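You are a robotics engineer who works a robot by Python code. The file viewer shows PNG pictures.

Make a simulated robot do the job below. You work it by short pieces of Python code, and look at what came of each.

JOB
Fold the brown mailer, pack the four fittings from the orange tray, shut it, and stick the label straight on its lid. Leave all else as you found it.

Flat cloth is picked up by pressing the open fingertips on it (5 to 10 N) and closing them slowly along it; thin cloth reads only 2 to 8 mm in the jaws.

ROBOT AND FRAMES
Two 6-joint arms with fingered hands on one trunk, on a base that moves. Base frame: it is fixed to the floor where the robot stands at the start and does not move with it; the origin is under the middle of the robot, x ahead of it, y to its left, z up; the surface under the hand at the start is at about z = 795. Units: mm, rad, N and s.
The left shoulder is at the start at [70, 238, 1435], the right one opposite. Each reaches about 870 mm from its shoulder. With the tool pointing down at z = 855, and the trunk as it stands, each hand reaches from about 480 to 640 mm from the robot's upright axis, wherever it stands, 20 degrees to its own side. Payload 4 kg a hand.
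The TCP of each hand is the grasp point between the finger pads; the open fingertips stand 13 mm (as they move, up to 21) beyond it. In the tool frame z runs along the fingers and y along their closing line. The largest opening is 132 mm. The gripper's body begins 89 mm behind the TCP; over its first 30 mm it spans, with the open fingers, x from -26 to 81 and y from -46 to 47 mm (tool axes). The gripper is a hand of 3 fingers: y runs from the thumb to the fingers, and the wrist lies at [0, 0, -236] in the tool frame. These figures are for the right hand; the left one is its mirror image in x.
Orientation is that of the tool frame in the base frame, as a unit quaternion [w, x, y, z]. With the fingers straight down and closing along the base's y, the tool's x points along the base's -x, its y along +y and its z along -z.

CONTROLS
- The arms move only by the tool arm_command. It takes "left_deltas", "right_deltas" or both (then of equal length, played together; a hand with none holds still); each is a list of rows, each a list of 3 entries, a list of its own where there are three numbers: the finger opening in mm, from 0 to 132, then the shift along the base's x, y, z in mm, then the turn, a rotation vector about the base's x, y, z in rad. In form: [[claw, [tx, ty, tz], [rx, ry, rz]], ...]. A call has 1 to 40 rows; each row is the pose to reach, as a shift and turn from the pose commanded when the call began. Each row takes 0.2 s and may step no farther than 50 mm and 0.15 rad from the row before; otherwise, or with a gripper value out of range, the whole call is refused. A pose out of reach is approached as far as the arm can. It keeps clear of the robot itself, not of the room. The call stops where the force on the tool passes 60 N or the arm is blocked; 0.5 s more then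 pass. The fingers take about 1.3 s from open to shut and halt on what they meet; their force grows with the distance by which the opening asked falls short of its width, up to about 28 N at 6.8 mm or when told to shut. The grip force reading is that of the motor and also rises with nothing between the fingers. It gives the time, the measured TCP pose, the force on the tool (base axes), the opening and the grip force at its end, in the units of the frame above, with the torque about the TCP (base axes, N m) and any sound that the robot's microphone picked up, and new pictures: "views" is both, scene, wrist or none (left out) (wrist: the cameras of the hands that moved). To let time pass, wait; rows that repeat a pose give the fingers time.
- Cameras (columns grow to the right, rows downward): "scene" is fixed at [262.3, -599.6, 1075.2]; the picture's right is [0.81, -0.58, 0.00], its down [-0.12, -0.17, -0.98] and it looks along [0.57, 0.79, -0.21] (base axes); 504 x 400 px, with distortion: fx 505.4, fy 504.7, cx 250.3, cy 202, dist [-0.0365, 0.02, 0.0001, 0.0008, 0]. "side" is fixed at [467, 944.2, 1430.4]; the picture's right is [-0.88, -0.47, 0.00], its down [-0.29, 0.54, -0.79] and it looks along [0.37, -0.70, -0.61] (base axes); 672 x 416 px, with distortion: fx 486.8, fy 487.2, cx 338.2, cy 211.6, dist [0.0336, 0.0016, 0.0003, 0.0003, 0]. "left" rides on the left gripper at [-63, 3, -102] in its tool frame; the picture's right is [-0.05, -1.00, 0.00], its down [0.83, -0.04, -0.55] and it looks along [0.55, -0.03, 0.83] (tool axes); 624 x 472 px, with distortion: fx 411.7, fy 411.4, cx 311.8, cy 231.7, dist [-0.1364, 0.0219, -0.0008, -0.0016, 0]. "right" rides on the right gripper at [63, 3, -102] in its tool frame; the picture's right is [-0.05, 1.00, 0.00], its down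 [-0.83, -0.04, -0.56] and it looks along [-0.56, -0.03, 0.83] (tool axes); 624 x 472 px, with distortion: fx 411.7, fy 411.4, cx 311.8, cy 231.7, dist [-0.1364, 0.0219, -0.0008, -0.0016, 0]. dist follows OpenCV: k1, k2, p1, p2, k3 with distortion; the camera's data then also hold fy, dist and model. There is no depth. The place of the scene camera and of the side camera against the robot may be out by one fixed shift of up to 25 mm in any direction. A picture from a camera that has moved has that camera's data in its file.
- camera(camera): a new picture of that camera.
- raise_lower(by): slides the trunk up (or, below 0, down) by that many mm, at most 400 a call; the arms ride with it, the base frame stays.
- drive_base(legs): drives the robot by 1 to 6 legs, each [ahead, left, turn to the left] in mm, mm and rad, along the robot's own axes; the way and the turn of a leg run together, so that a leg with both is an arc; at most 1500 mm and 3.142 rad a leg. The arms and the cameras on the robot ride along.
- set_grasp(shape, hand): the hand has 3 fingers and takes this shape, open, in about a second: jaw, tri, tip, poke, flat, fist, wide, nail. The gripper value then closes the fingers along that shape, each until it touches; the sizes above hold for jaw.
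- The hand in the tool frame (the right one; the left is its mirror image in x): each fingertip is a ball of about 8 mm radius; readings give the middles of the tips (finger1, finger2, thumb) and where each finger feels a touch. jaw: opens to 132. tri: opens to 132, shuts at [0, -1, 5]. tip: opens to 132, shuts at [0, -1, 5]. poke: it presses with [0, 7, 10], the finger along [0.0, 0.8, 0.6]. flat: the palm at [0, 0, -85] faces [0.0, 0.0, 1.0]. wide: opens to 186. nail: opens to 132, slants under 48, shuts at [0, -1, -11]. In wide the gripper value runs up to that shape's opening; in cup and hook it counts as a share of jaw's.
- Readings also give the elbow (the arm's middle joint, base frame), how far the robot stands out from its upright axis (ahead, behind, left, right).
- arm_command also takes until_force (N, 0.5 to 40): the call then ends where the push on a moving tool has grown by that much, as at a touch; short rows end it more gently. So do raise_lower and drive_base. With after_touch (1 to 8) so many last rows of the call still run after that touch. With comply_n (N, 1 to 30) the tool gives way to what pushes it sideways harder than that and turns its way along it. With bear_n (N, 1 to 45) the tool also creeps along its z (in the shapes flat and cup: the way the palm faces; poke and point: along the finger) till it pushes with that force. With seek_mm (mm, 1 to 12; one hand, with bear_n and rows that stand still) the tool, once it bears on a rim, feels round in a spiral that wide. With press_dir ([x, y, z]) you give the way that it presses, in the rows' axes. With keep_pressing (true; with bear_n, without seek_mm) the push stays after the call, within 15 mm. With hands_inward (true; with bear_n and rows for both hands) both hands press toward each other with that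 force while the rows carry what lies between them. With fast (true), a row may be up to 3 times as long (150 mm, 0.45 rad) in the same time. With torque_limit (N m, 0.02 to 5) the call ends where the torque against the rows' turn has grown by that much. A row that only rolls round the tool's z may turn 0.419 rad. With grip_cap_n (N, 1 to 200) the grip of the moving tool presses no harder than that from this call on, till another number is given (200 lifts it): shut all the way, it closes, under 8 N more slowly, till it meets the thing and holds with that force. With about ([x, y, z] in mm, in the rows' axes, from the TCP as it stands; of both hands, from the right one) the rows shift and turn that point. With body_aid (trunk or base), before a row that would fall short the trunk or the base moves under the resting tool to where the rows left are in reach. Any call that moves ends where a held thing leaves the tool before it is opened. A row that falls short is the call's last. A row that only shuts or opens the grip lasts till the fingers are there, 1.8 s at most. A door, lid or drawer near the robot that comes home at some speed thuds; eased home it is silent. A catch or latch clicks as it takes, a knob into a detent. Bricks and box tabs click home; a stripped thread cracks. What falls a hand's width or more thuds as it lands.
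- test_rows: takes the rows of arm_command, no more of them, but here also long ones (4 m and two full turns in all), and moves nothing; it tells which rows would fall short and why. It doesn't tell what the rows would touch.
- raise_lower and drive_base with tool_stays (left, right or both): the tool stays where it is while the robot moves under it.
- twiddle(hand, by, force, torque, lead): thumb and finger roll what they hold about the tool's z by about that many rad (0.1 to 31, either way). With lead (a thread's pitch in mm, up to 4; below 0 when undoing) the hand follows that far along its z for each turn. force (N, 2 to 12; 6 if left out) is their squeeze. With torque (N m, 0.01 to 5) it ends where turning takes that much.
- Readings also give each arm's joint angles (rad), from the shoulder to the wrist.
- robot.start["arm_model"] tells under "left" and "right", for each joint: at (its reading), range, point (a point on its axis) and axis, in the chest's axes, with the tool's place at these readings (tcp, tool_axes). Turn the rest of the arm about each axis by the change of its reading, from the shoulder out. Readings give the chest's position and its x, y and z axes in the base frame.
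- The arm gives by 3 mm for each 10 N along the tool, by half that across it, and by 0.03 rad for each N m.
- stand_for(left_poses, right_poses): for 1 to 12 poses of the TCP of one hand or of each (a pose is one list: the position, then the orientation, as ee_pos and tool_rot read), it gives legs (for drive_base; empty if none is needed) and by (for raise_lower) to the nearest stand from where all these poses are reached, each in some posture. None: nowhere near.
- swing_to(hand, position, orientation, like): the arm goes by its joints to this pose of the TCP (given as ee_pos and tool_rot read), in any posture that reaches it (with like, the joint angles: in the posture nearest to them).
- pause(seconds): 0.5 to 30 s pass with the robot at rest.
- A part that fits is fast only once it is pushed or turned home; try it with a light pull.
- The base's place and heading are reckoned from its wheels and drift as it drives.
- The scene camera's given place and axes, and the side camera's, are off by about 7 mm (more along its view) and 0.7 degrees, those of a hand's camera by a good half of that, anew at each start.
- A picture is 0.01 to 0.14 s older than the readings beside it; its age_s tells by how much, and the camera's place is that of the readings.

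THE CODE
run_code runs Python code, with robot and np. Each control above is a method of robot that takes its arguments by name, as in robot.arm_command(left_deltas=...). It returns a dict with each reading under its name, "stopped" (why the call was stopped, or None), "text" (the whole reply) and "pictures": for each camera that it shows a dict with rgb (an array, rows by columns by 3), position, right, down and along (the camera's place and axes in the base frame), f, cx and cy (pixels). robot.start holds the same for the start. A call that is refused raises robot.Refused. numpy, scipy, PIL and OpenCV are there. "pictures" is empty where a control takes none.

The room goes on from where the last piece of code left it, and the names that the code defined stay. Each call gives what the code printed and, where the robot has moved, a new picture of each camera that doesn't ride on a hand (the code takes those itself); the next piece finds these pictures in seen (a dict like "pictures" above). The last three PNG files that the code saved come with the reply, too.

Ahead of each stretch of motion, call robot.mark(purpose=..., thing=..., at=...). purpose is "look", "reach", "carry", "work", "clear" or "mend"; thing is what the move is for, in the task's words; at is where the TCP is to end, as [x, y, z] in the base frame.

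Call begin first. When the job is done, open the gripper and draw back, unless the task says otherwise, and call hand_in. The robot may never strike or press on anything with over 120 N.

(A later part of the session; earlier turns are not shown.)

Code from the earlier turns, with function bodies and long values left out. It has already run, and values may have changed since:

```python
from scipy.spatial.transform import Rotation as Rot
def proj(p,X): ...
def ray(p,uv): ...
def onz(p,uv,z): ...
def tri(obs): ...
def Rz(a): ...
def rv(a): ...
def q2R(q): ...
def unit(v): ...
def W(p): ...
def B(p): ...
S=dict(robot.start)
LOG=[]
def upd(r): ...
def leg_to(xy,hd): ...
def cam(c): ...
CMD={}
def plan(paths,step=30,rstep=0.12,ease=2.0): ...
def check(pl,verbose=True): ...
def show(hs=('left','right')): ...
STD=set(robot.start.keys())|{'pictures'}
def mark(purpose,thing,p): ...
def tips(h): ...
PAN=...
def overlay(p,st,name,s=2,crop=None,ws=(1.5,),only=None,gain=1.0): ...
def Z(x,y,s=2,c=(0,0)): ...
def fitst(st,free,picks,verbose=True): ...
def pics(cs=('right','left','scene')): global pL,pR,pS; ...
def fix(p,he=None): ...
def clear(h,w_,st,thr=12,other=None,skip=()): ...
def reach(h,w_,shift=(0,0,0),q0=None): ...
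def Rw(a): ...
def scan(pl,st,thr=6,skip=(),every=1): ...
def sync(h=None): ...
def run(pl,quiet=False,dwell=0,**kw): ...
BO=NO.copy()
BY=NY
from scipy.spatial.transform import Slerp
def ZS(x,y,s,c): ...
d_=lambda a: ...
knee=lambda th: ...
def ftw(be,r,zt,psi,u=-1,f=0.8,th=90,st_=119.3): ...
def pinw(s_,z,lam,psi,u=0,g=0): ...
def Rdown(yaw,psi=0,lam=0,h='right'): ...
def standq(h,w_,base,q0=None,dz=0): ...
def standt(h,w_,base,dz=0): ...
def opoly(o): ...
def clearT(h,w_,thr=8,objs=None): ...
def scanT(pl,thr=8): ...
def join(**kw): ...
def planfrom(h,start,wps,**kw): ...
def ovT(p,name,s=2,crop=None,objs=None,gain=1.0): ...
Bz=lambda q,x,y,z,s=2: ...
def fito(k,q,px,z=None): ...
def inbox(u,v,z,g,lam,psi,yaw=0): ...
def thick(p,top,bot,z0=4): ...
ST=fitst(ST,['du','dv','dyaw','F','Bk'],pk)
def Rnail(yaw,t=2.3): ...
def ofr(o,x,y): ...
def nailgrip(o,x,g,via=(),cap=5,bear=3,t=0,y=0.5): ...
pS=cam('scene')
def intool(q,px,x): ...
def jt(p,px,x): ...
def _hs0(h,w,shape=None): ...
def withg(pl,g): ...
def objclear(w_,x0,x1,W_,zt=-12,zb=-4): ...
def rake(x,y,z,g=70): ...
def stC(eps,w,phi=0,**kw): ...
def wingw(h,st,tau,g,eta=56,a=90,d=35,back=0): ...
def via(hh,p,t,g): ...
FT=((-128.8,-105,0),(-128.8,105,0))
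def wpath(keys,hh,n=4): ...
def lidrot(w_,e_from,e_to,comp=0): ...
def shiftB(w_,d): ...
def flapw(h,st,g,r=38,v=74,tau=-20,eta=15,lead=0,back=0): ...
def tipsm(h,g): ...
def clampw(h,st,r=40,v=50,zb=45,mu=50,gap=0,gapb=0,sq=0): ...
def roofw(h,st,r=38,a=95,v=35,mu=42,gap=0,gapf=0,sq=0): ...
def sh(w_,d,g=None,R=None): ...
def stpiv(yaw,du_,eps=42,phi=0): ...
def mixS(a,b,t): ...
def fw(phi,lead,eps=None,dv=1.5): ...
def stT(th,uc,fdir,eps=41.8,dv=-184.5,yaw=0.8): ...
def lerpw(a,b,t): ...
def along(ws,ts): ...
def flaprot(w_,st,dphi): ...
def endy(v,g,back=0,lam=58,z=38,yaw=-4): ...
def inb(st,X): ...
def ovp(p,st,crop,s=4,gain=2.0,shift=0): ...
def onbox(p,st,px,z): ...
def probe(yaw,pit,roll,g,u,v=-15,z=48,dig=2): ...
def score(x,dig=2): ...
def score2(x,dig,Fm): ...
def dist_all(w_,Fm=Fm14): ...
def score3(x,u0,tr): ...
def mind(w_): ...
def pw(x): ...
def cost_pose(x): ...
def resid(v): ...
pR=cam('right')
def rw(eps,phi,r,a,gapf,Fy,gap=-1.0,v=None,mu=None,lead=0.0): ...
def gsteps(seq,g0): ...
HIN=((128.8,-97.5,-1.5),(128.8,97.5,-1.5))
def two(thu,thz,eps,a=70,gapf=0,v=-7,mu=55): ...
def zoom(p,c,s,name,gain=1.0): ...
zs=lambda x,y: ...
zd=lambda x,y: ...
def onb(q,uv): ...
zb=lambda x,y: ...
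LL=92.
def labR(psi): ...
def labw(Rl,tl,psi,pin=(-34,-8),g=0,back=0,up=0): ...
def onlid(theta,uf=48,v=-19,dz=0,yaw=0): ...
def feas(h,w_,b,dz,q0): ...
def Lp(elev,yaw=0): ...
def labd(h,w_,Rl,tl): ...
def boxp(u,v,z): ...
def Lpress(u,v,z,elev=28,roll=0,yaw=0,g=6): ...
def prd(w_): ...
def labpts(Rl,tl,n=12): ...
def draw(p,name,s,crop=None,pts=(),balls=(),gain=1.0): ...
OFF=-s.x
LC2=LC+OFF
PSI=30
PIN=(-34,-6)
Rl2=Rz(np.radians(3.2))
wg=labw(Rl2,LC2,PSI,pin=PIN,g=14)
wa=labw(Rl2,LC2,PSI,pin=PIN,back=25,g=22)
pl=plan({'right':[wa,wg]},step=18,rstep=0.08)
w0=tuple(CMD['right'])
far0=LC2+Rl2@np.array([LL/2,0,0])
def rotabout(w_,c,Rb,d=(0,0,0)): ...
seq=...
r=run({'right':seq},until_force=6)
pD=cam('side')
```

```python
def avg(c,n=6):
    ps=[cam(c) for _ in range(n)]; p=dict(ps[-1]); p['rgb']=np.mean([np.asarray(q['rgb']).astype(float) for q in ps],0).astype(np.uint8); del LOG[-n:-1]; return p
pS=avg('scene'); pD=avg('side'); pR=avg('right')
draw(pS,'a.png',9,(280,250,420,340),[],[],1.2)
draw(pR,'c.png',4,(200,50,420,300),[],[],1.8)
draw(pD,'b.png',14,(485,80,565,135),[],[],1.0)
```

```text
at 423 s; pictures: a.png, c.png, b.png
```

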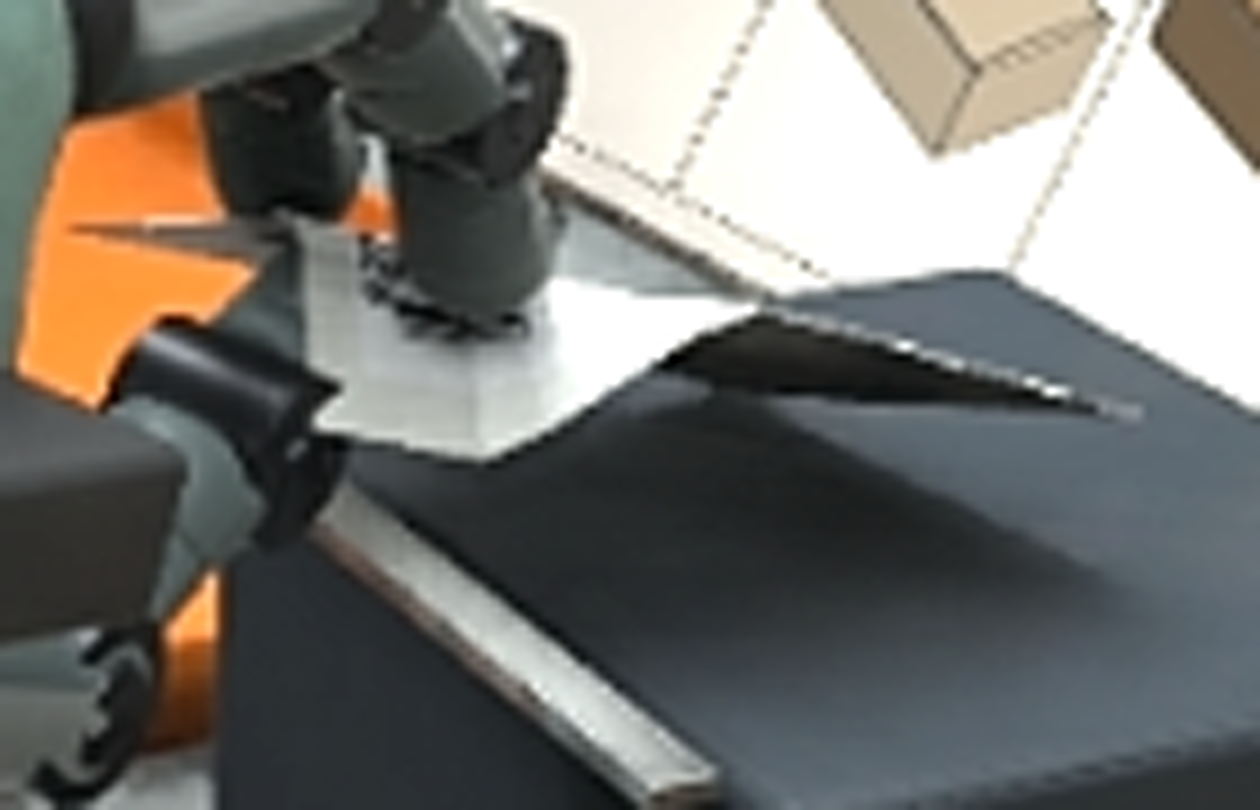

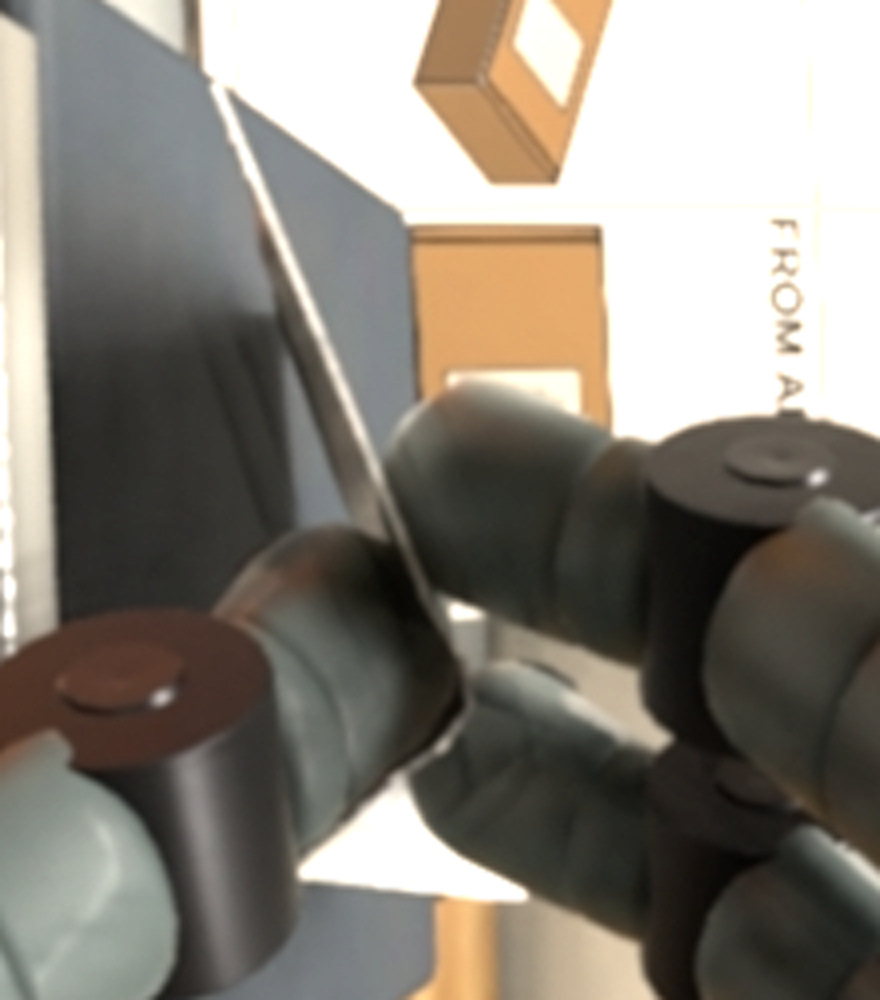

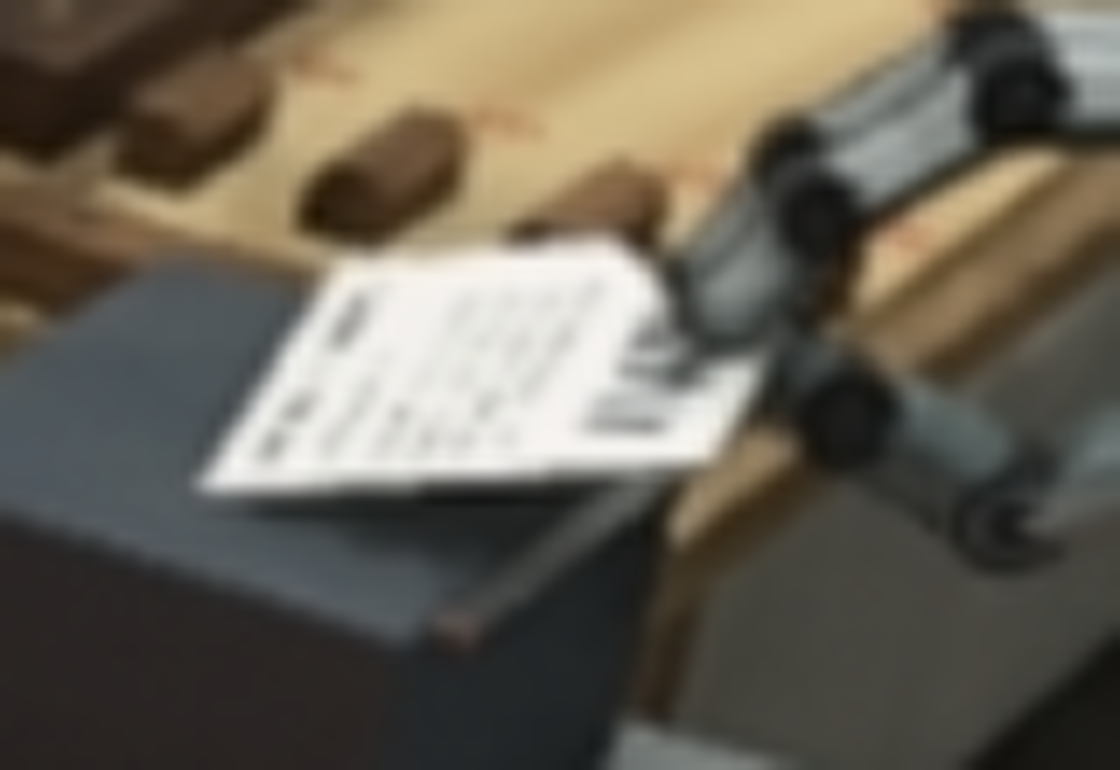

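```python
qS=fix(pS); qD=fix(pD); qR=fix(pR)
def shq(q,d): q=dict(q); q['position']=q['position']+Rz(BY)@np.asarray(d,float); return q
qS2=shq(qS,OFF); qD2=shq(qD,OFF)
s9=lambda x,y:np.array(ZS(x,y,9,(280,250))); d14=lambda x,y:np.array(ZS(x,y,14,(485,80))); r4=lambda x,y:np.array(ZS(x,y,4,(200,50)))
P={}
for k,o in dict(FR=[(qS2,s9(1142,413)),(qD2,d14(340,255))],NL=[(qS2,s9(70,229)),(qD2,d14(712,462))],NL2=[(qS2,s9(70,229)),(qR,r4(218,85))],RG=[(qS2,s9(765,302)),(qD2,d14(610,240))],RG2=[(qS2,s9(765,302)),(qR,r4(527,895))],VA=[(qS2,s9(485,462)),(qR,r4(300,877))],FL=[(qR,r4(262,235)),(qD2,d14(198,488))],FL2=[(qS2,s9(650,372)),(qD2,d14(198,488))]).items():
    X,e=tri(o); P[k]=B(X); print(k,P[k].round(1),np.round(e,1))
for z in (76,80,84,88): 
    X=B(onz(qD2,d14(198,488),BO[2]+z)); print(z,X.round(1),np.linalg.norm(X-P['NL']).round(1),np.linalg.norm(X-P['FR']).round(1))
print(tips('right'))
```

```text
FR [ 144.4 -724.3   95.8] [0.9 0.9]
NL [  47.2 -668.7  107.6] [0.3 0.3]
NL2 [  48.1 -666.7  106.6] [0.4 0.4]
RG [  97.2 -726.2  113.8] [0.2 0.2]
RG2 [  97.5 -725.9  113.1] [0.6 0.6]
VA [  69.8 -721.7  100.3] [1.1 1.1]
FL [ 128.4 -653.    77.2] [3.1 3.1]
FL2 [ 128.6 -654.7   77.4] [2.5 2.5]
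76 [ 133.2 -661.2   76. ] 92.0 67.0
80 [ 129.7 -653.5   80. ] 88.3 74.1
84 [ 126.1 -645.7   84. ] 85.5 81.6
88 [ 122.5 -637.9   88. ] 83.7 89.5
[[  60.  -692.3  121.1]
 [  73.3 -712.8  118. ]
 [  61.2 -703.1  108.2]]
at 423 s; pictures: none, as the robot has not moved
```

```python
w0=tuple(CMD['right'])
seq=[sh(w0,(0,d*0.4,d),g=0) for d in (4,11,19,25,28)]
mark('carry','label',B(seq[-1][0]))
r=run({'right':seq},grip_cap_n=1.2)
print(S['right_touch'],S['right_fingertips'])
pS=avg('scene'); pD=avg('side'); pR=avg('right')
draw(pS,'a.png',8,(270,210,420,320),[],[],1.2)
draw(pR,'c.png',3,(160,20,460,330),[],[],1.6)
draw(pD,'b.png',14,(485,75,565,130),[],[],1.0)
```

```text
stopped: None {'right_touch': [[9.4, 0.4, 4.4], [-6.9, 2.3, 6.7], [1.6, 1.2, 6.1]]}
t 424.6
right B [  61.1 -695.9  144.5] cmd [  60.6 -694.4  142.5] z [ 0.81  0.54 -0.24] F [-0.7 -0.5 -0.9] w 0.2 gf 0.9
[[9.4, 0.4, 4.4], [-6.9, 2.3, 6.7], [1.6, 1.2, 6.1]] [[12.4, 6.4, 5.2], [-12.2, 6.8, 5.5], [0.9, -5.8, 3.4]]
at 425 s; pictures: scene, side, a.png, c.png, b.png
```

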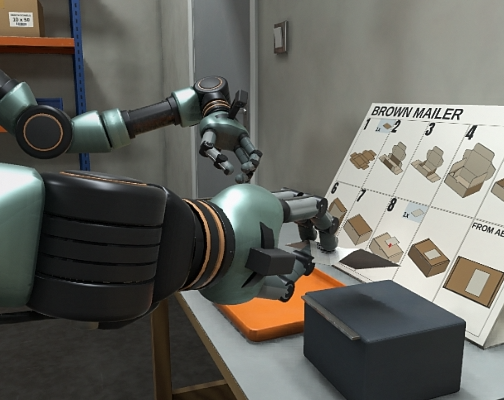

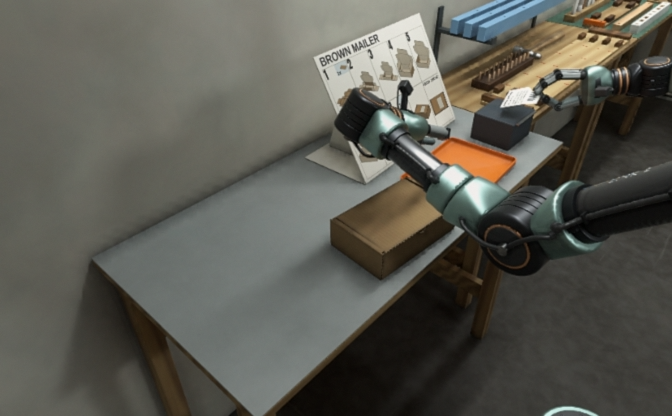

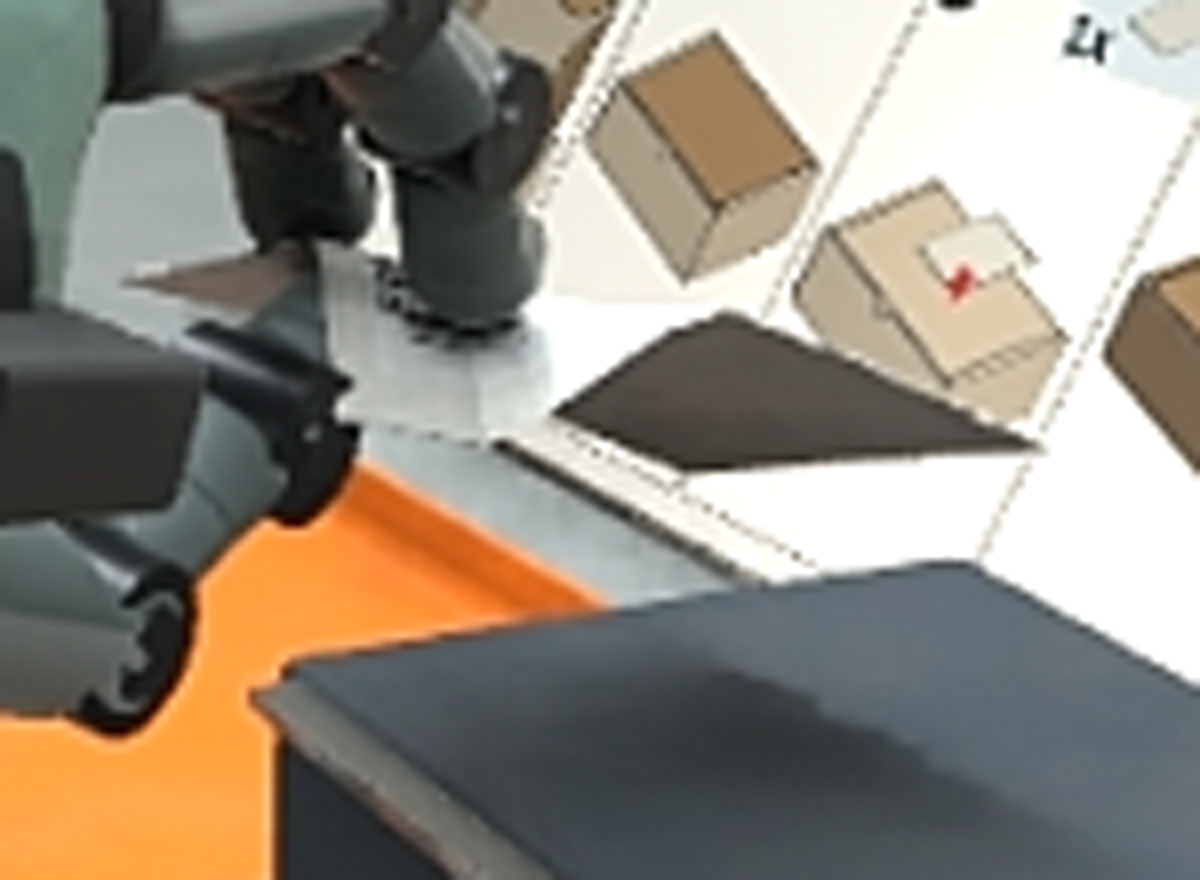

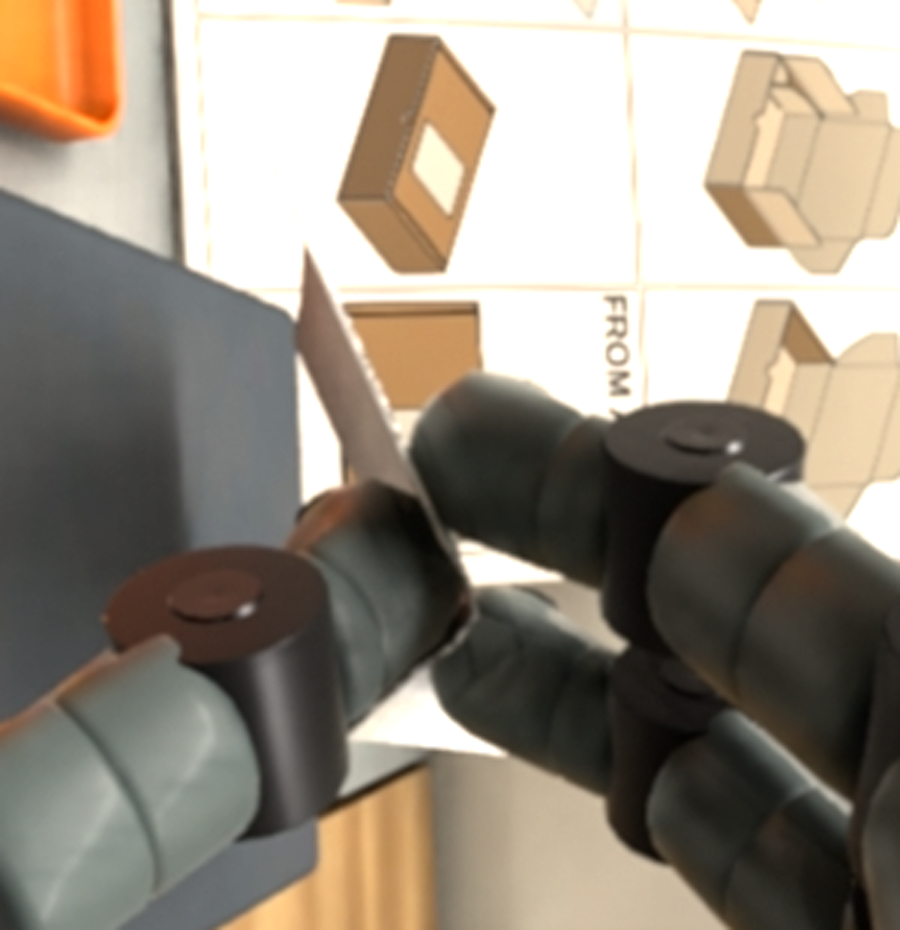

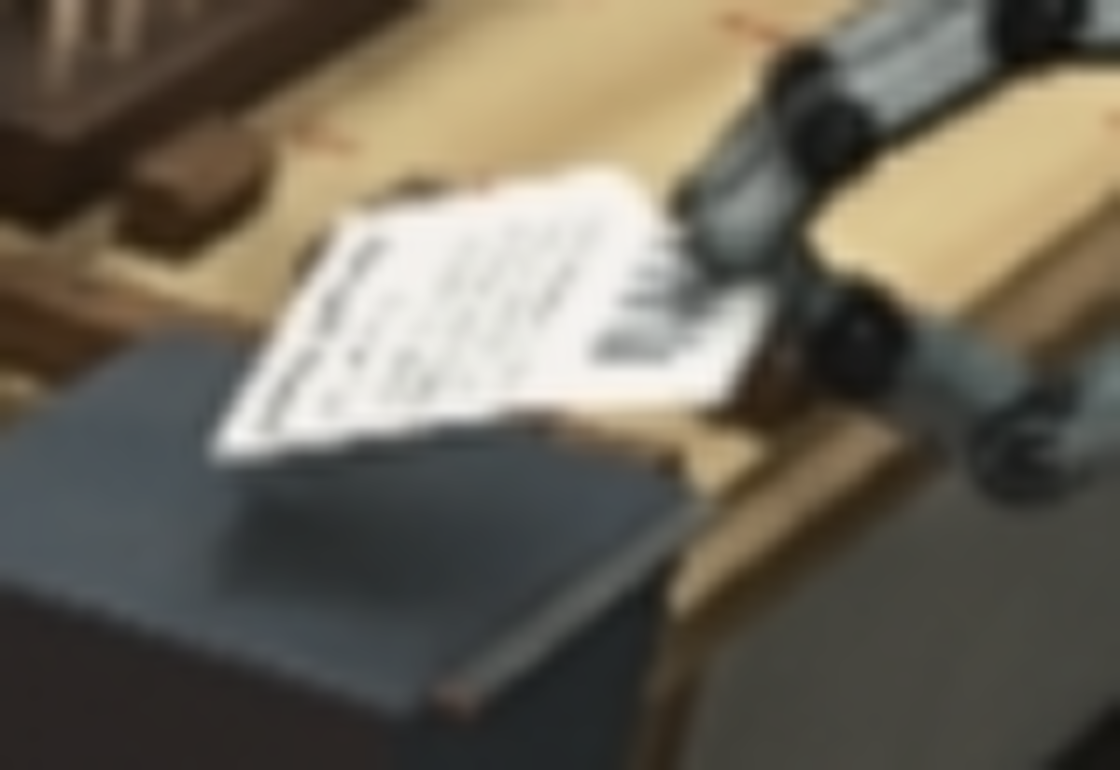

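```python
qS2=shq(fix(pS),OFF); qD2=shq(fix(pD),OFF); qR=fix(pR)
s8=lambda x,y:np.array(ZS(x,y,8,(270,210))); d14=lambda x,y:np.array(ZS(x,y,14,(485,75))); r3=lambda x,y:np.array(ZS(x,y,3,(160,20)))
P={}
for k,o in dict(FR=[(qS2,s8(1046,445)),(qD2,d14(340,212))],FL=[(qS2,s8(688,472)),(qD2,d14(213,459))],NL=[(qS2,s8(122,283)),(qD2,d14(728,400))],NL2=[(qS2,s8(122,283)),(qR,r3(306,245))],RG=[(qS2,s8(728,310)),(qD2,d14(615,168))],RG2=[(qS2,s8(728,310)),(qR,r3(505,755))],VA=[(qS2,s8(482,442)),(qR,r3(350,740))],FL2=[(qS2,s8(688,472)),(qR,r3(345,455))]).items():
    X,e=tri(o); P[k]=B(X); print(k,P[k].round(1),np.round(e,1))
print('far edge',np.linalg.norm(P['FR']-P['FL']),'left edge',np.linalg.norm(P['NL']-P['FL']),'FR-RG',np.linalg.norm(P['FR']-P['RG']))
e=unit(P['FL']-P['FR']); print(e, 'angle far/left', np.degrees(np.arccos(e@unit(P['NL']-P['FL']))),'far/right',np.degrees(np.arccos(e@unit(P['RG']-P['FR']))))
print(tips('right'))
draw(pR,'c.png',3,(160,20,460,330),[P['FL'],P['FR'],P['NL'],P['RG']],[],1.2)
```

```text
FR [ 144.1 -712.6  121.6] [0.9 0.9]
FL [ 131.  -653.2   99.2] [0.3 0.3]
NL [  47.4 -660.2  135. ] [0.6 0.6]
NL2 [  47.1 -662.8  137. ] [0.7 0.7]
RG [  98.2 -715.7  143.1] [0.1 0.1]
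RG2 [  99.7 -712.7  140.9] [1. 1.]
VA [  72.1 -708.4  129.1] [1. 1.]
FL2 [ 121.2 -670.7  108.3] [1.9 1.9]
far edge 64.83883990265679 left edge 91.1607263257727 FR-RG 50.78022371562892
[-0.20215174  0.91615561 -0.34611208] angle far/left 91.24863598093371 far/right 91.21043756833613
[[  60.5 -682.5  151.1]
 [  73.8 -703.   148.1]
 [  61.8 -693.4  138.2]]
at 425 s; pictures: c.png
```

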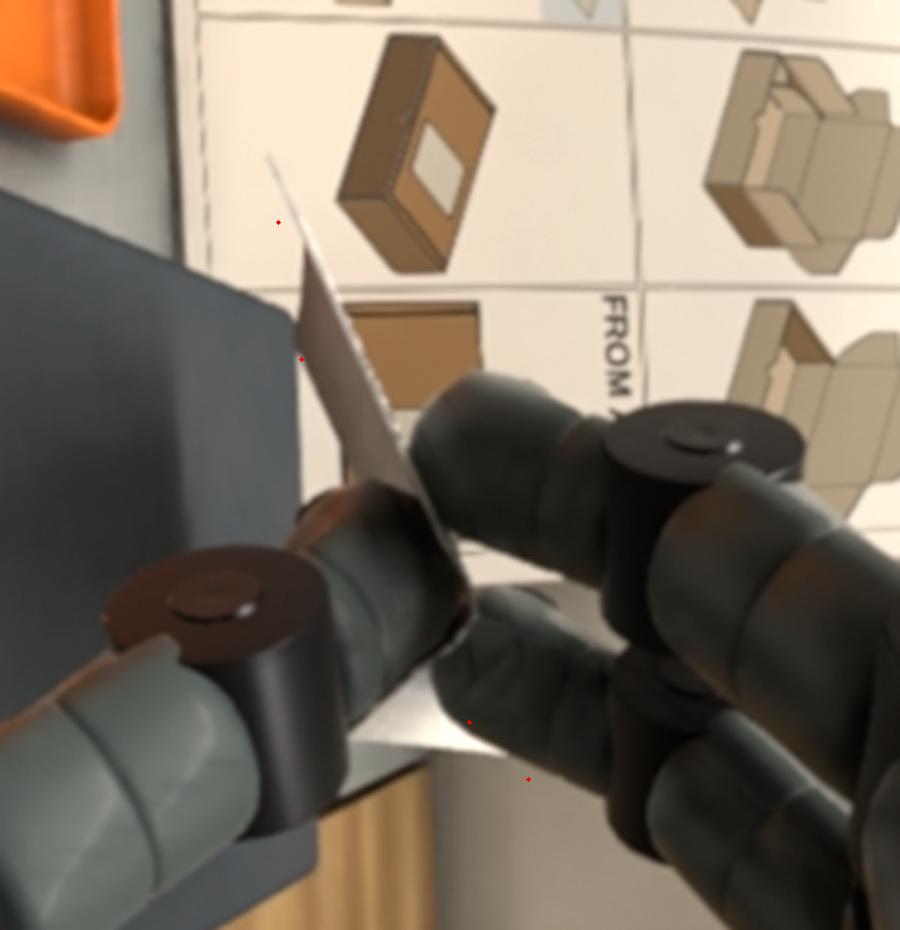

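```python
ey=unit(P['FL']-P['FR']); ex=unit(P['FL']-P['NL']+ (P['FR']-P['RG'])*0.6); ex=unit(ex-ey*(ex@ey)*0.5); ey=unit(ey-ex*(ex@ey))
Rlab=np.array([ex,ey,np.cross(ex,ey)]).T; farm=(P['FL']+P['FR'])/2
pH=B(S['right_ee_pos']); RH=Rz(BY).T@q2R(S['right_tool_rot'])
relp=Rlab.T@(pH-farm); relR=Rlab.T@RH
# near right corner from its ray, 22 mm from the valley
d=ray(qS2,s8(338,417)); ts=np.linspace(380,480,400); Xs=np.array([B(qS2['position']+t*d) for t in ts]); i=np.argmin(abs(np.linalg.norm(Xs-P['VA'],axis=1)-23)+abs(np.linalg.norm(Xs-P['NL'],axis=1)-57)*0.3); P['NR']=Xs[i]
relL={k:Rlab.T@(P[k]-farm) for k in ('FL','FR','NL','RG','VA','NR')}
print(relp.round(1),relR.round(2),{k:v.round(1) for k,v in relL.items()})
def placew(theta,uf=48,v=-19,dz=0,yaw=0,roll=0,g=0):
    R=Rz(np.radians(ST['dyaw']+yaw))@rv([0,np.radians(theta),0])@rv([np.radians(roll),0,0]); far=boxp(uf,v,64.8+dz)
    return (W(far+R@relp),Rz(BY)@R@relR,g),{k:far+R@x for k,x in relL.items()}
for th in (15,20,25,30):
    w_,L_=placew(th)
    print(th,B(w_[0]).round(),(Rz(BY).T@w_[1])[:,2].round(2),clear('right',w_,stC(-1.5,90,90),15),{k:round(L_[k][2]-64,0) for k in('NL','RG','VA','NR')})
    for b in [(-500,-130,0),(-500,-105,0),(-500,-60,-6),(-500,-20,-12)]:
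        print('    ',b,standq('right',w_,b,[0,-0.1,0,2,0.9,-1.2,-0.6],0),standt('right',w_,b,0))
```

```text
[-84.3  -7.4  -2.2] [[-0.48 -0.13  0.87]
 [ 0.83 -0.37  0.41]
 [ 0.27  0.92  0.29]] {'FL': array([ 0.4, 32.4,  0. ]), 'FR': array([ -0.4, -32.4,   0. ]), 'NL': array([-90.8,  31.4,  -0.8]), 'RG': array([-51.1, -32.9,   1.4]), 'VA': array([-69. , -15.9, -16.5]), 'NR': array([-91.3, -19.4, -21. ])}
15 [  36. -204.   84.] [0.93 0.35 0.06] {'F': (-10, 'th_1'), 'lid': (-9, 'th_1'), 'flap': (-9, 'th_1')} {'NL': np.float64(23.0), 'RG': np.float64(15.0), 'VA': np.float64(3.0), 'NR': np.float64(4.0)}
     (-500, -130, 0) ([-0.31, -0.26, 0.0, 1.73, 1.79, -0.45, -1.67], 0, 0.14) BODY
     (-500, -105, 0) ([-0.31, -0.18, 0.0, 1.75, 1.84, -0.43, -1.63], 0, 0.23) ok
     (-500, -60, -6) ([-0.24, -0.13, 0.0, 1.7, 1.77, -0.51, -1.52], 0, 0.27) ok
     (-500, -20, -12) ([-0.16, -0.11, 0.0, 1.63, 1.71, -0.6, -1.45], 0, 0.29) ok
20 [  38. -204.   92.] [ 0.94  0.35 -0.02] {'F': (-7, 'th_1'), 'lid': (-4, 'th_1'), 'flap': (-3, 'th_1')} {'NL': np.float64(31.0), 'RG': np.float64(20.0), 'VA': np.float64(9.0), 'NR': np.float64(12.0)}
     (-500, -130, 0) ([-0.32, -0.29, 0.0, 1.82, 1.42, -0.43, -1.28], 0, 0.12) BODY
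     (-500, -105, 0) ([-0.32, -0.19, 0.0, 1.84, 1.46, -0.41, -1.23], 0, 0.21) BODY
     (-500, -60, -6) ([-0.25, -0.15, 0.0, 1.79, 1.44, -0.49, -1.17], 0, 0.26) ok
     (-500, -20, -12) ([-0.17, -0.13, 0.0, 1.71, 1.44, -0.59, -1.15], 0, 0.28) ok
25 [  40. -204.   98.] [ 0.93  0.35 -0.1 ] {'F': (0, 'th_1'), 'lid': (4, 'th_1'), 'flap': (5, 'th_1')} {'NL': np.float64(38.0), 'RG': np.float64(24.0), 'VA': np.float64(15.0), 'NR': np.float64(20.0)}
     (-500, -130, 0) ([-0.32, -0.31, 0.0, 1.9, 1.06, -0.47, -0.92], 0, 0.09) BODY
     (-500, -105, 0) ([-0.31, -0.21, 0.0, 1.91, 1.08, -0.45, -0.84], 0, 0.19) BODY
     (-500, -60, -6) ([-0.24, -0.16, 0.0, 1.86, 1.13, -0.53, -0.84], 0, 0.24) ok
     (-500, -20, -12) ([-0.16, -0.14, 0.0, 1.79, 1.17, -0.62, -0.86], 0, 0.26) ok
30 [  43. -204.  105.] [ 0.92  0.35 -0.18] {'F': (8, 'th_2'), 'lid': (13, 'th_2'), 'flap': (13, 'th_2')} {'NL': np.float64(45.0), 'RG': np.float64(28.0), 'VA': np.float64(21.0), 'NR': np.float64(28.0)}
     (-500, -130, 0) ([-0.3, -0.34, 0.0, 1.96, 0.77, -0.55, -0.63], 0, 0.06) BODY
     (-500, -105, 0) ([-0.3, -0.23, 0.0, 1.98, 0.79, -0.54, -0.53], 0, 0.17) BODY
     (-500, -60, -6) ([-0.22, -0.17, 0.0, 1.92, 0.88, -0.61, -0.56], 0, 0.23) ok
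     (-500, -20, -12) ([-0.14, -0.15, 0.0, 1.85, 0.95, -0.69, -0.62], 0, 0.25) ok
at 425 s; pictures: scene, side
```

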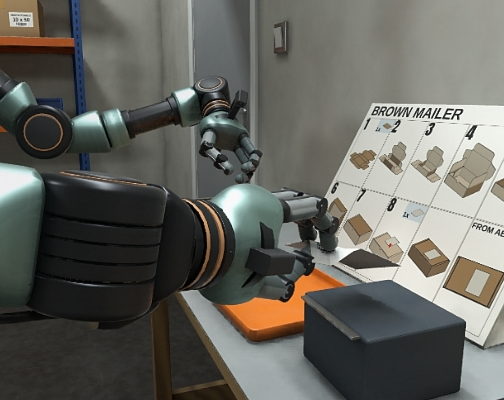

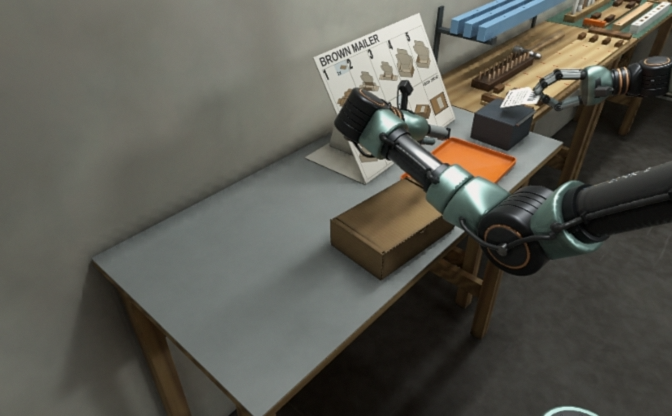

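```python
SP=(-500,-4,-12)
w_,L_=placew(32); wl=Lpress(42,1,76,elev=25,roll=-18)
print(standq('right',w_,SP,[0,-0.1,0,2,0.9,-1.2,-0.6],0),standt('right',w_,SP,0),standq('left',wl,SP,None,0),standt('left',wl,SP,0))
wb=sh(w_,-(Rz(BY).T@w_[1])[:,2]*50,g=15); print(standq('right',wb,SP,[0,-0.1,0,2,0.9,-1.2,-0.6],0),standt('right',wb,SP,0))
leg=leg_to(W((SP[0],SP[1],0)),BY+np.radians(SP[2])); print(leg)
mark('carry','label',(-34,-478,143))
r=upd(robot.drive_base(legs=[leg])); print(r['stopped'],S['robot x, y, heading'],B((*S['robot x, y, heading'][:2],795)).round(1)); sync(); show()
print({k:v for k,v in r.items() if k not in STD and 'joints allow' not in k}, S['right_fingertips'])
pS=avg('scene'); pD=avg('side'); pR=avg('right'); pL=avg('left')
draw(pS,'a.png',4,(60,100,340,330),[],list(tips('right'))+list(tips('left')),1.2)
draw(pR,'c.png',2,None,[],[],1.2)
overlay(pL,stC(-1.5,90,90),'b.png',s=2,only=('lid','F','tR'),ws=(-1.5,))
```

```text
([-0.12, -0.1, 0.0, 1.86, 0.91, -0.72, -0.51], 0, 0.31) ok ([0.63, -0.15, 0.0, 0.96, 1.0, -1.37, 0.44], 0, 0.25) ok
([-0.24, 0.01, 0.0, 2.02, 0.96, -0.71, -0.44], 0, 0.41) ok
[-42.1862007699524, 314.939628435188, -0.2038779637145814]
None [228.8, 551.4, -0.499] [-4.999e+02 -3.800e+00 -2.000e-01]
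left B [  69.9 -129.3  161.4] cmd [  69.9 -129.3  161.4] z [-0.24 -0.85 -0.47] F [-0.6 -0.2  0.3] w 9.4 gf 0.1
right B [ -39.3 -486.4  144.8] cmd [ -39.3 -486.4  144.8] z [ 0.9   0.37 -0.24] F [-0.7  0.3  0.6] w 0.2 gf 0.8
{'right_touch': [[9.7, 0.6, 3.6], [-7.1, 1.6, 7.0], [2.3, 1.3, 5.9]]} [[12.4, 6.4, 5.2], [-12.2, 6.8, 5.5], [0.9, -5.8, 3.4]]
at 427 s; pictures: scene, side, a.png, c.png, b.png
```

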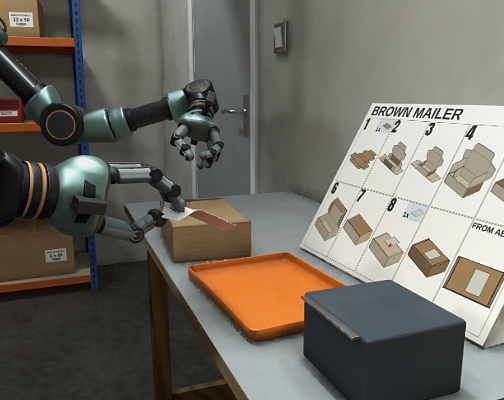

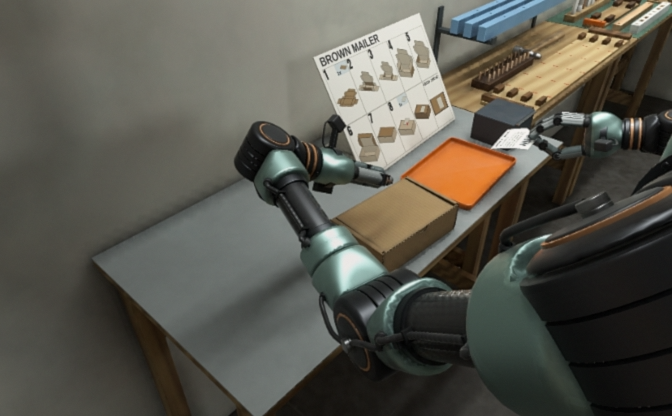

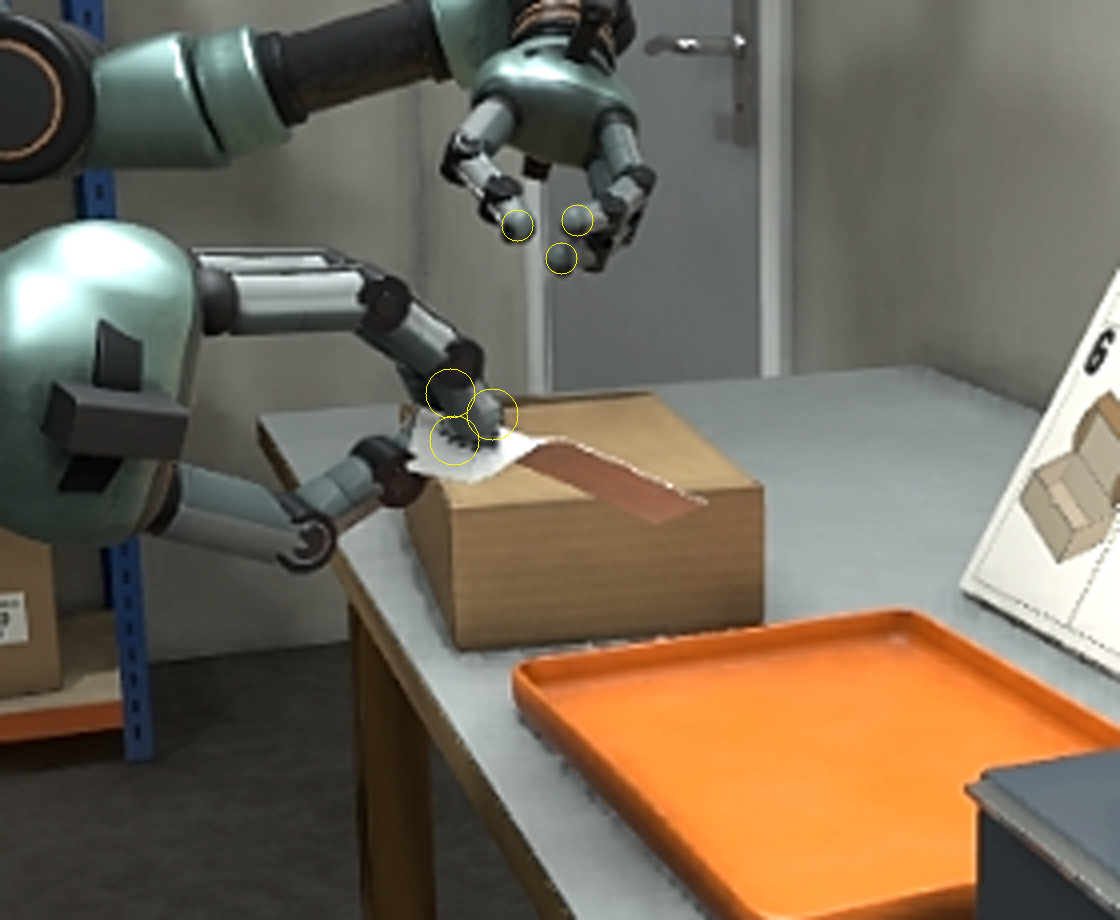

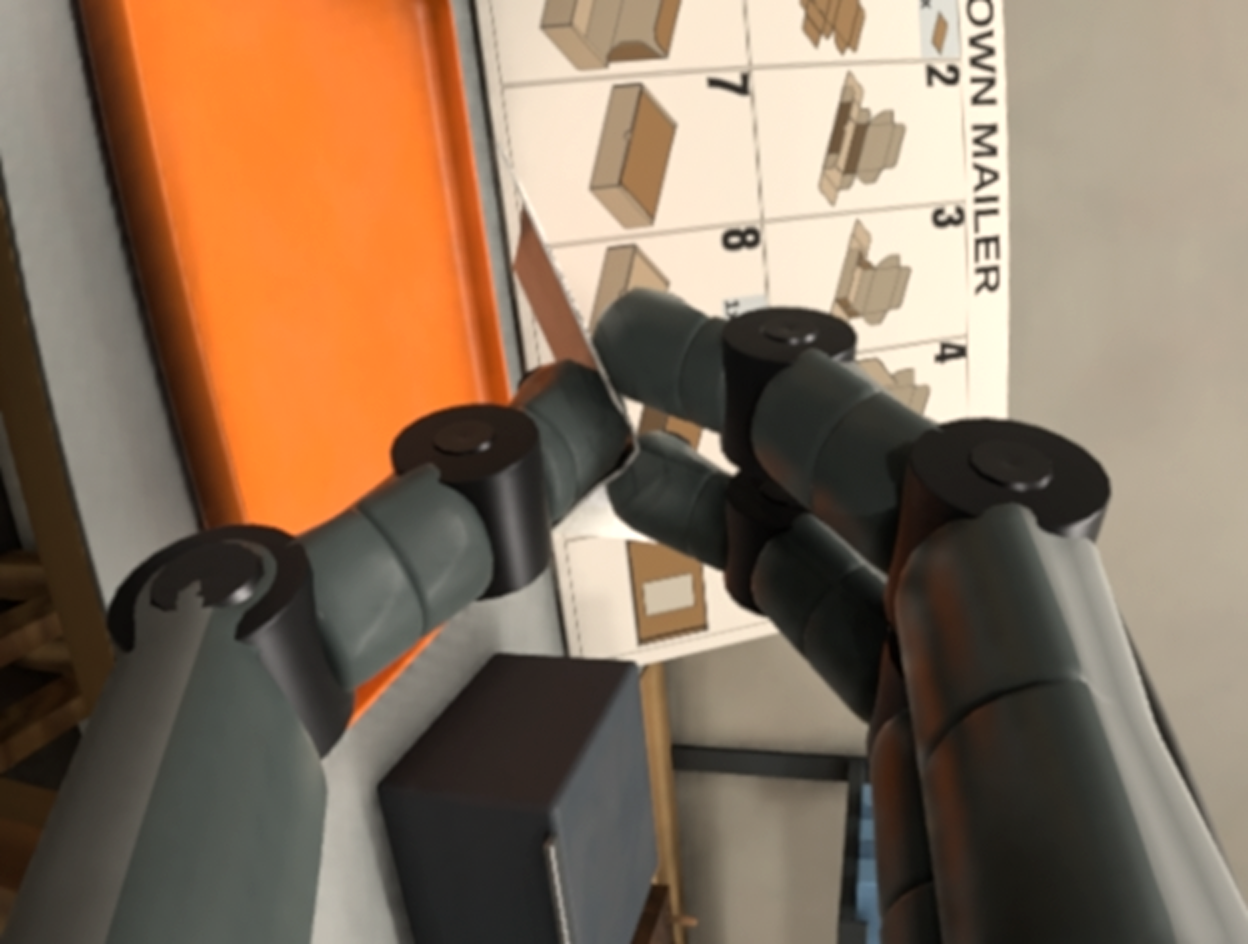

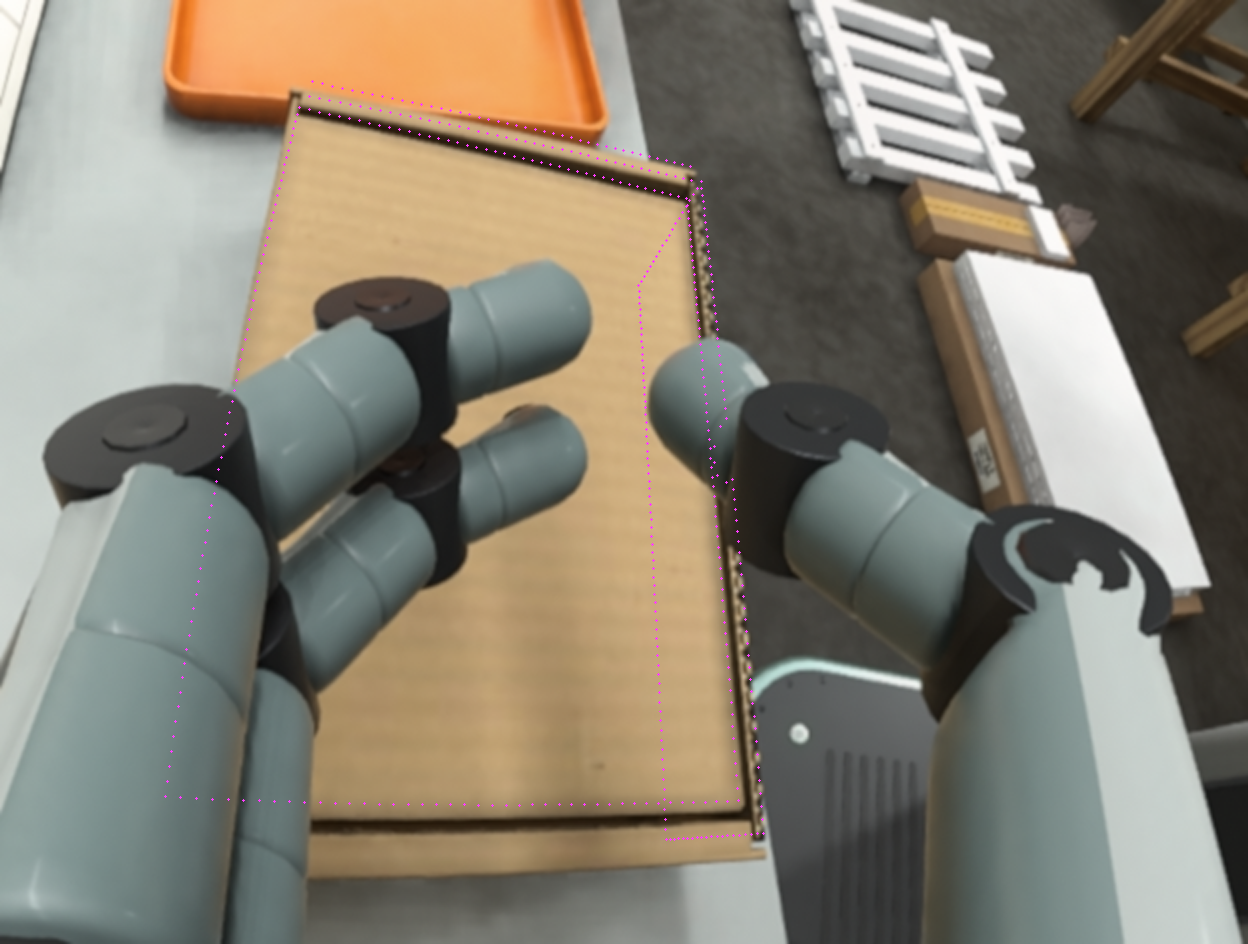

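```python
TRo=((-67.7,-172.2,-1.5),(67.7,-172.2,-1.5))
print(PAN['tR'],PAN['tL'],PAN['oL'])
LL_=((128.8,97.5,-1.0),(258,97.5,-1.0)); LR_=((128.8,-97.5,-1.0),(258,-97.5,-1.0))
TLo=((-67.7,172.2,-1.5),(67.7,172.2,-1.5))
picks=[(pL,'F',FT,Z(697,205)),(pL,'F',FT,Z(709,320)),(pL,'F',FT,Z(737,580)),(pL,'F',FT,Z(757,825)),
(pL,'lid',HIN,Z(288,125)),(pL,'lid',HIN,Z(262,250)),(pL,'lid',HIN,Z(235,380)),
(pL,'oR',TRo,Z(320,96)),(pL,'oR',TRo,Z(680,171)),(pL,'oL',TLo,Z(330,878)),(pL,'oL',TLo,Z(750,859)),
(pL,'lid',LL_,Z(330,821)),(pL,'lid',LL_,Z(725,813)),(pL,'lid',LR_,Z(320,116)),(pL,'lid',LR_,Z(670,198))]
s25=fitst(stC(-1.5,90,90),['du','dv','dyaw'],picks)
s26=fitst(stC(-1.5,90,90),['du','dv','dyaw','dz'],picks)
ST.update(du=s25['du'],dv=s25['dv'],dyaw=s25['dyaw'])
def camat(h,w_,p):
    "picture data as if the hand were at w_"
    q=dict(fix(p)); s_=p['S']; p0_=np.array(s_[h+'_ee_pos']); R0=q2R(s_[h+'_tool_rot']); D=w_[1]@R0.T
    q['position']=w_[0]+D@(q['position']-p0_)
    for k in('right','down','along'): q[k]=D@q[k]
    return q
wH,LH=placew(32,dz=14)
for c in [(40,40,110),(40,55,115),(50,45,105),(30,60,120)]:
    wl=Lpress(*c,elev=25,roll=-18,g=8); q=camat('left',wl,pL)
    print(c,{k:((np.ravel(proj(q,W(LH[k])))+.5)*2).round().tolist() for k in('FL','FR','NL','RG')},clear('left',wl,stC(0,90,90),15,wH),reach('left',wl))
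```

```text
('oR', (0, -172.2), (0, -1), [(-63.8, -172.2), (63.8, -172.2), (63.6, -178.8), (-63.6, -178.8)]) ('oL', (0, 172.2), (0, 1), [(-63.8, 172.2), (63.8, 172.2), (63.6, 178.8), (-63.6, 178.8)]) ('floor', (0, 109.0), (0, 1), [(-67.7, 109.0), (67.7, 109.0), (67.7, 172.2), (-67.7, 172.2)])
{'du': 71.6, 'dv': -177.0, 'dyaw': -2.8} res [-0.3  0.1 -0.5  0.7  0.9 -0.3 -0.4 -2.5 -1.1  1.4  2.3  2.1  1.4 -1.8
 -0.9]
{'du': 71.5, 'dv': -177.1, 'dyaw': -2.8, 'dz': -0.2} res [-0.4  0.  -0.6  0.6  1.  -0.2 -0.2 -2.3 -1.   1.3  2.1  2.1  1.6 -2.
 -1. ]
(40, 40, 110) {'FL': [509.0, 410.0], 'FR': [573.0, 200.0], 'NL': [992.0, 402.0], 'RG': [782.0, 177.0]} {} ([0.58, -0.07, 0.0, 1.15, 1.05, -1.47, 0.54], 0, np.float64(0.33))
(40, 55, 115) {'FL': [520.0, 367.0], 'FR': [578.0, 177.0], 'NL': [967.0, 354.0], 'RG': [774.0, 154.0]} {} ([0.57, -0.04, 0.0, 1.19, 1.08, -1.49, 0.56], 0, np.float64(0.36))
(50, 45, 105) {'FL': [568.0, 393.0], 'FR': [621.0, 187.0], 'NL': [1052.0, 384.0], 'RG': [831.0, 164.0]} {} ([0.61, -0.05, 0.0, 1.08, 1.07, -1.46, 0.51], 0, np.float64(0.35))
(30, 60, 120) {'FL': [477.0, 348.0], 'FR': [541.0, 166.0], 'NL': [907.0, 333.0], 'RG': [730.0, 142.0]} {} ([0.54, -0.03, 0.0, 1.26, 1.08, -1.52, 0.59], 0, np.float64(0.37))
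at 427 s; pictures: none, as the robot has not moved
```

```python
wH,LH=placew(32,dz=13); wl=Lpress(59,50,108,elev=25,roll=-18,g=14)
c0=tuple(CMD['right'])
wm=(sh(wH,(-22,-95,22))[0],Slerp([0,1],Rot.from_matrix(np.array([c0[1],wH[1]])))(0.7).as_matrix(),0)
pl=plan({'right':[wm,wH],'left':[wl]},step=27,rstep=0.1,ease=2.5)
pl['right']=[(p,R,0) for p,R,g in pl['right']]
pl['left']=[(p,R,14) for p,R,g in pl['left']]
scan(pl,stC(0,90,90),20); check(pl)
zmin=[min((B(p)+(Rz(BY).T@R)@relR.T@(x-relp))[2] for x in relL.values()) for p,R,g in pl['right']]; print(np.round(zmin))
mark('carry','label',B(wH[0]))
r=run(pl,dwell=1)
pS=avg('scene'); pD=avg('side'); pR=avg('right'); pL=avg('left')
draw(pS,'a.png',7,(110,140,280,270),[LH[k] for k in ('FL','FR','NL','RG')],[],1.2)
draw(pR,'c.png',2,None,[LH[k] for k in ('FL','FR','NL','RG')],[],1.2)
draw(pL,'b.png',2,None,[LH[k] for k in ('FL','FR','NL','RG')],[],1.0)
```

```text
right clear: {}
left clear: {}
right rows 14 min margin 0.28 at 13, err 0.0, max dq 0.22 q [-0.1  -0.12  0.    1.88  0.87 -0.75 -0.48]
left rows 14 min margin 0.28 at 0, err 0.0, max dq 0.02 q [ 0.64 -0.04  0.    1.06  1.08 -1.46  0.51]
[99. 99. 99. 99. 99. 99. 99. 99. 98. 96. 91. 83. 79. 78.]
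stopped: None {'right_touch': [[8.6, -0.8, 4.4], [-6.5, 2.4, 6.5], [2.4, 1.1, 6.4]]}
t 431.1
right B [  44.4 -202.6  121.5] cmd [  45.6 -202.1  120.6] z [ 0.91  0.36 -0.21] F [ 0.8  0.1 -0.5] w 0.2 gf 0.8
left B [ 122.6 -130.6  124. ] cmd [ 121.9 -132.   124.6] z [-0.04 -0.9  -0.43] F [ 0.3 -0.2  0.3] w 15.0 gf 0.0
at 431 s; pictures: scene, side, a.png, c.png, b.png
```

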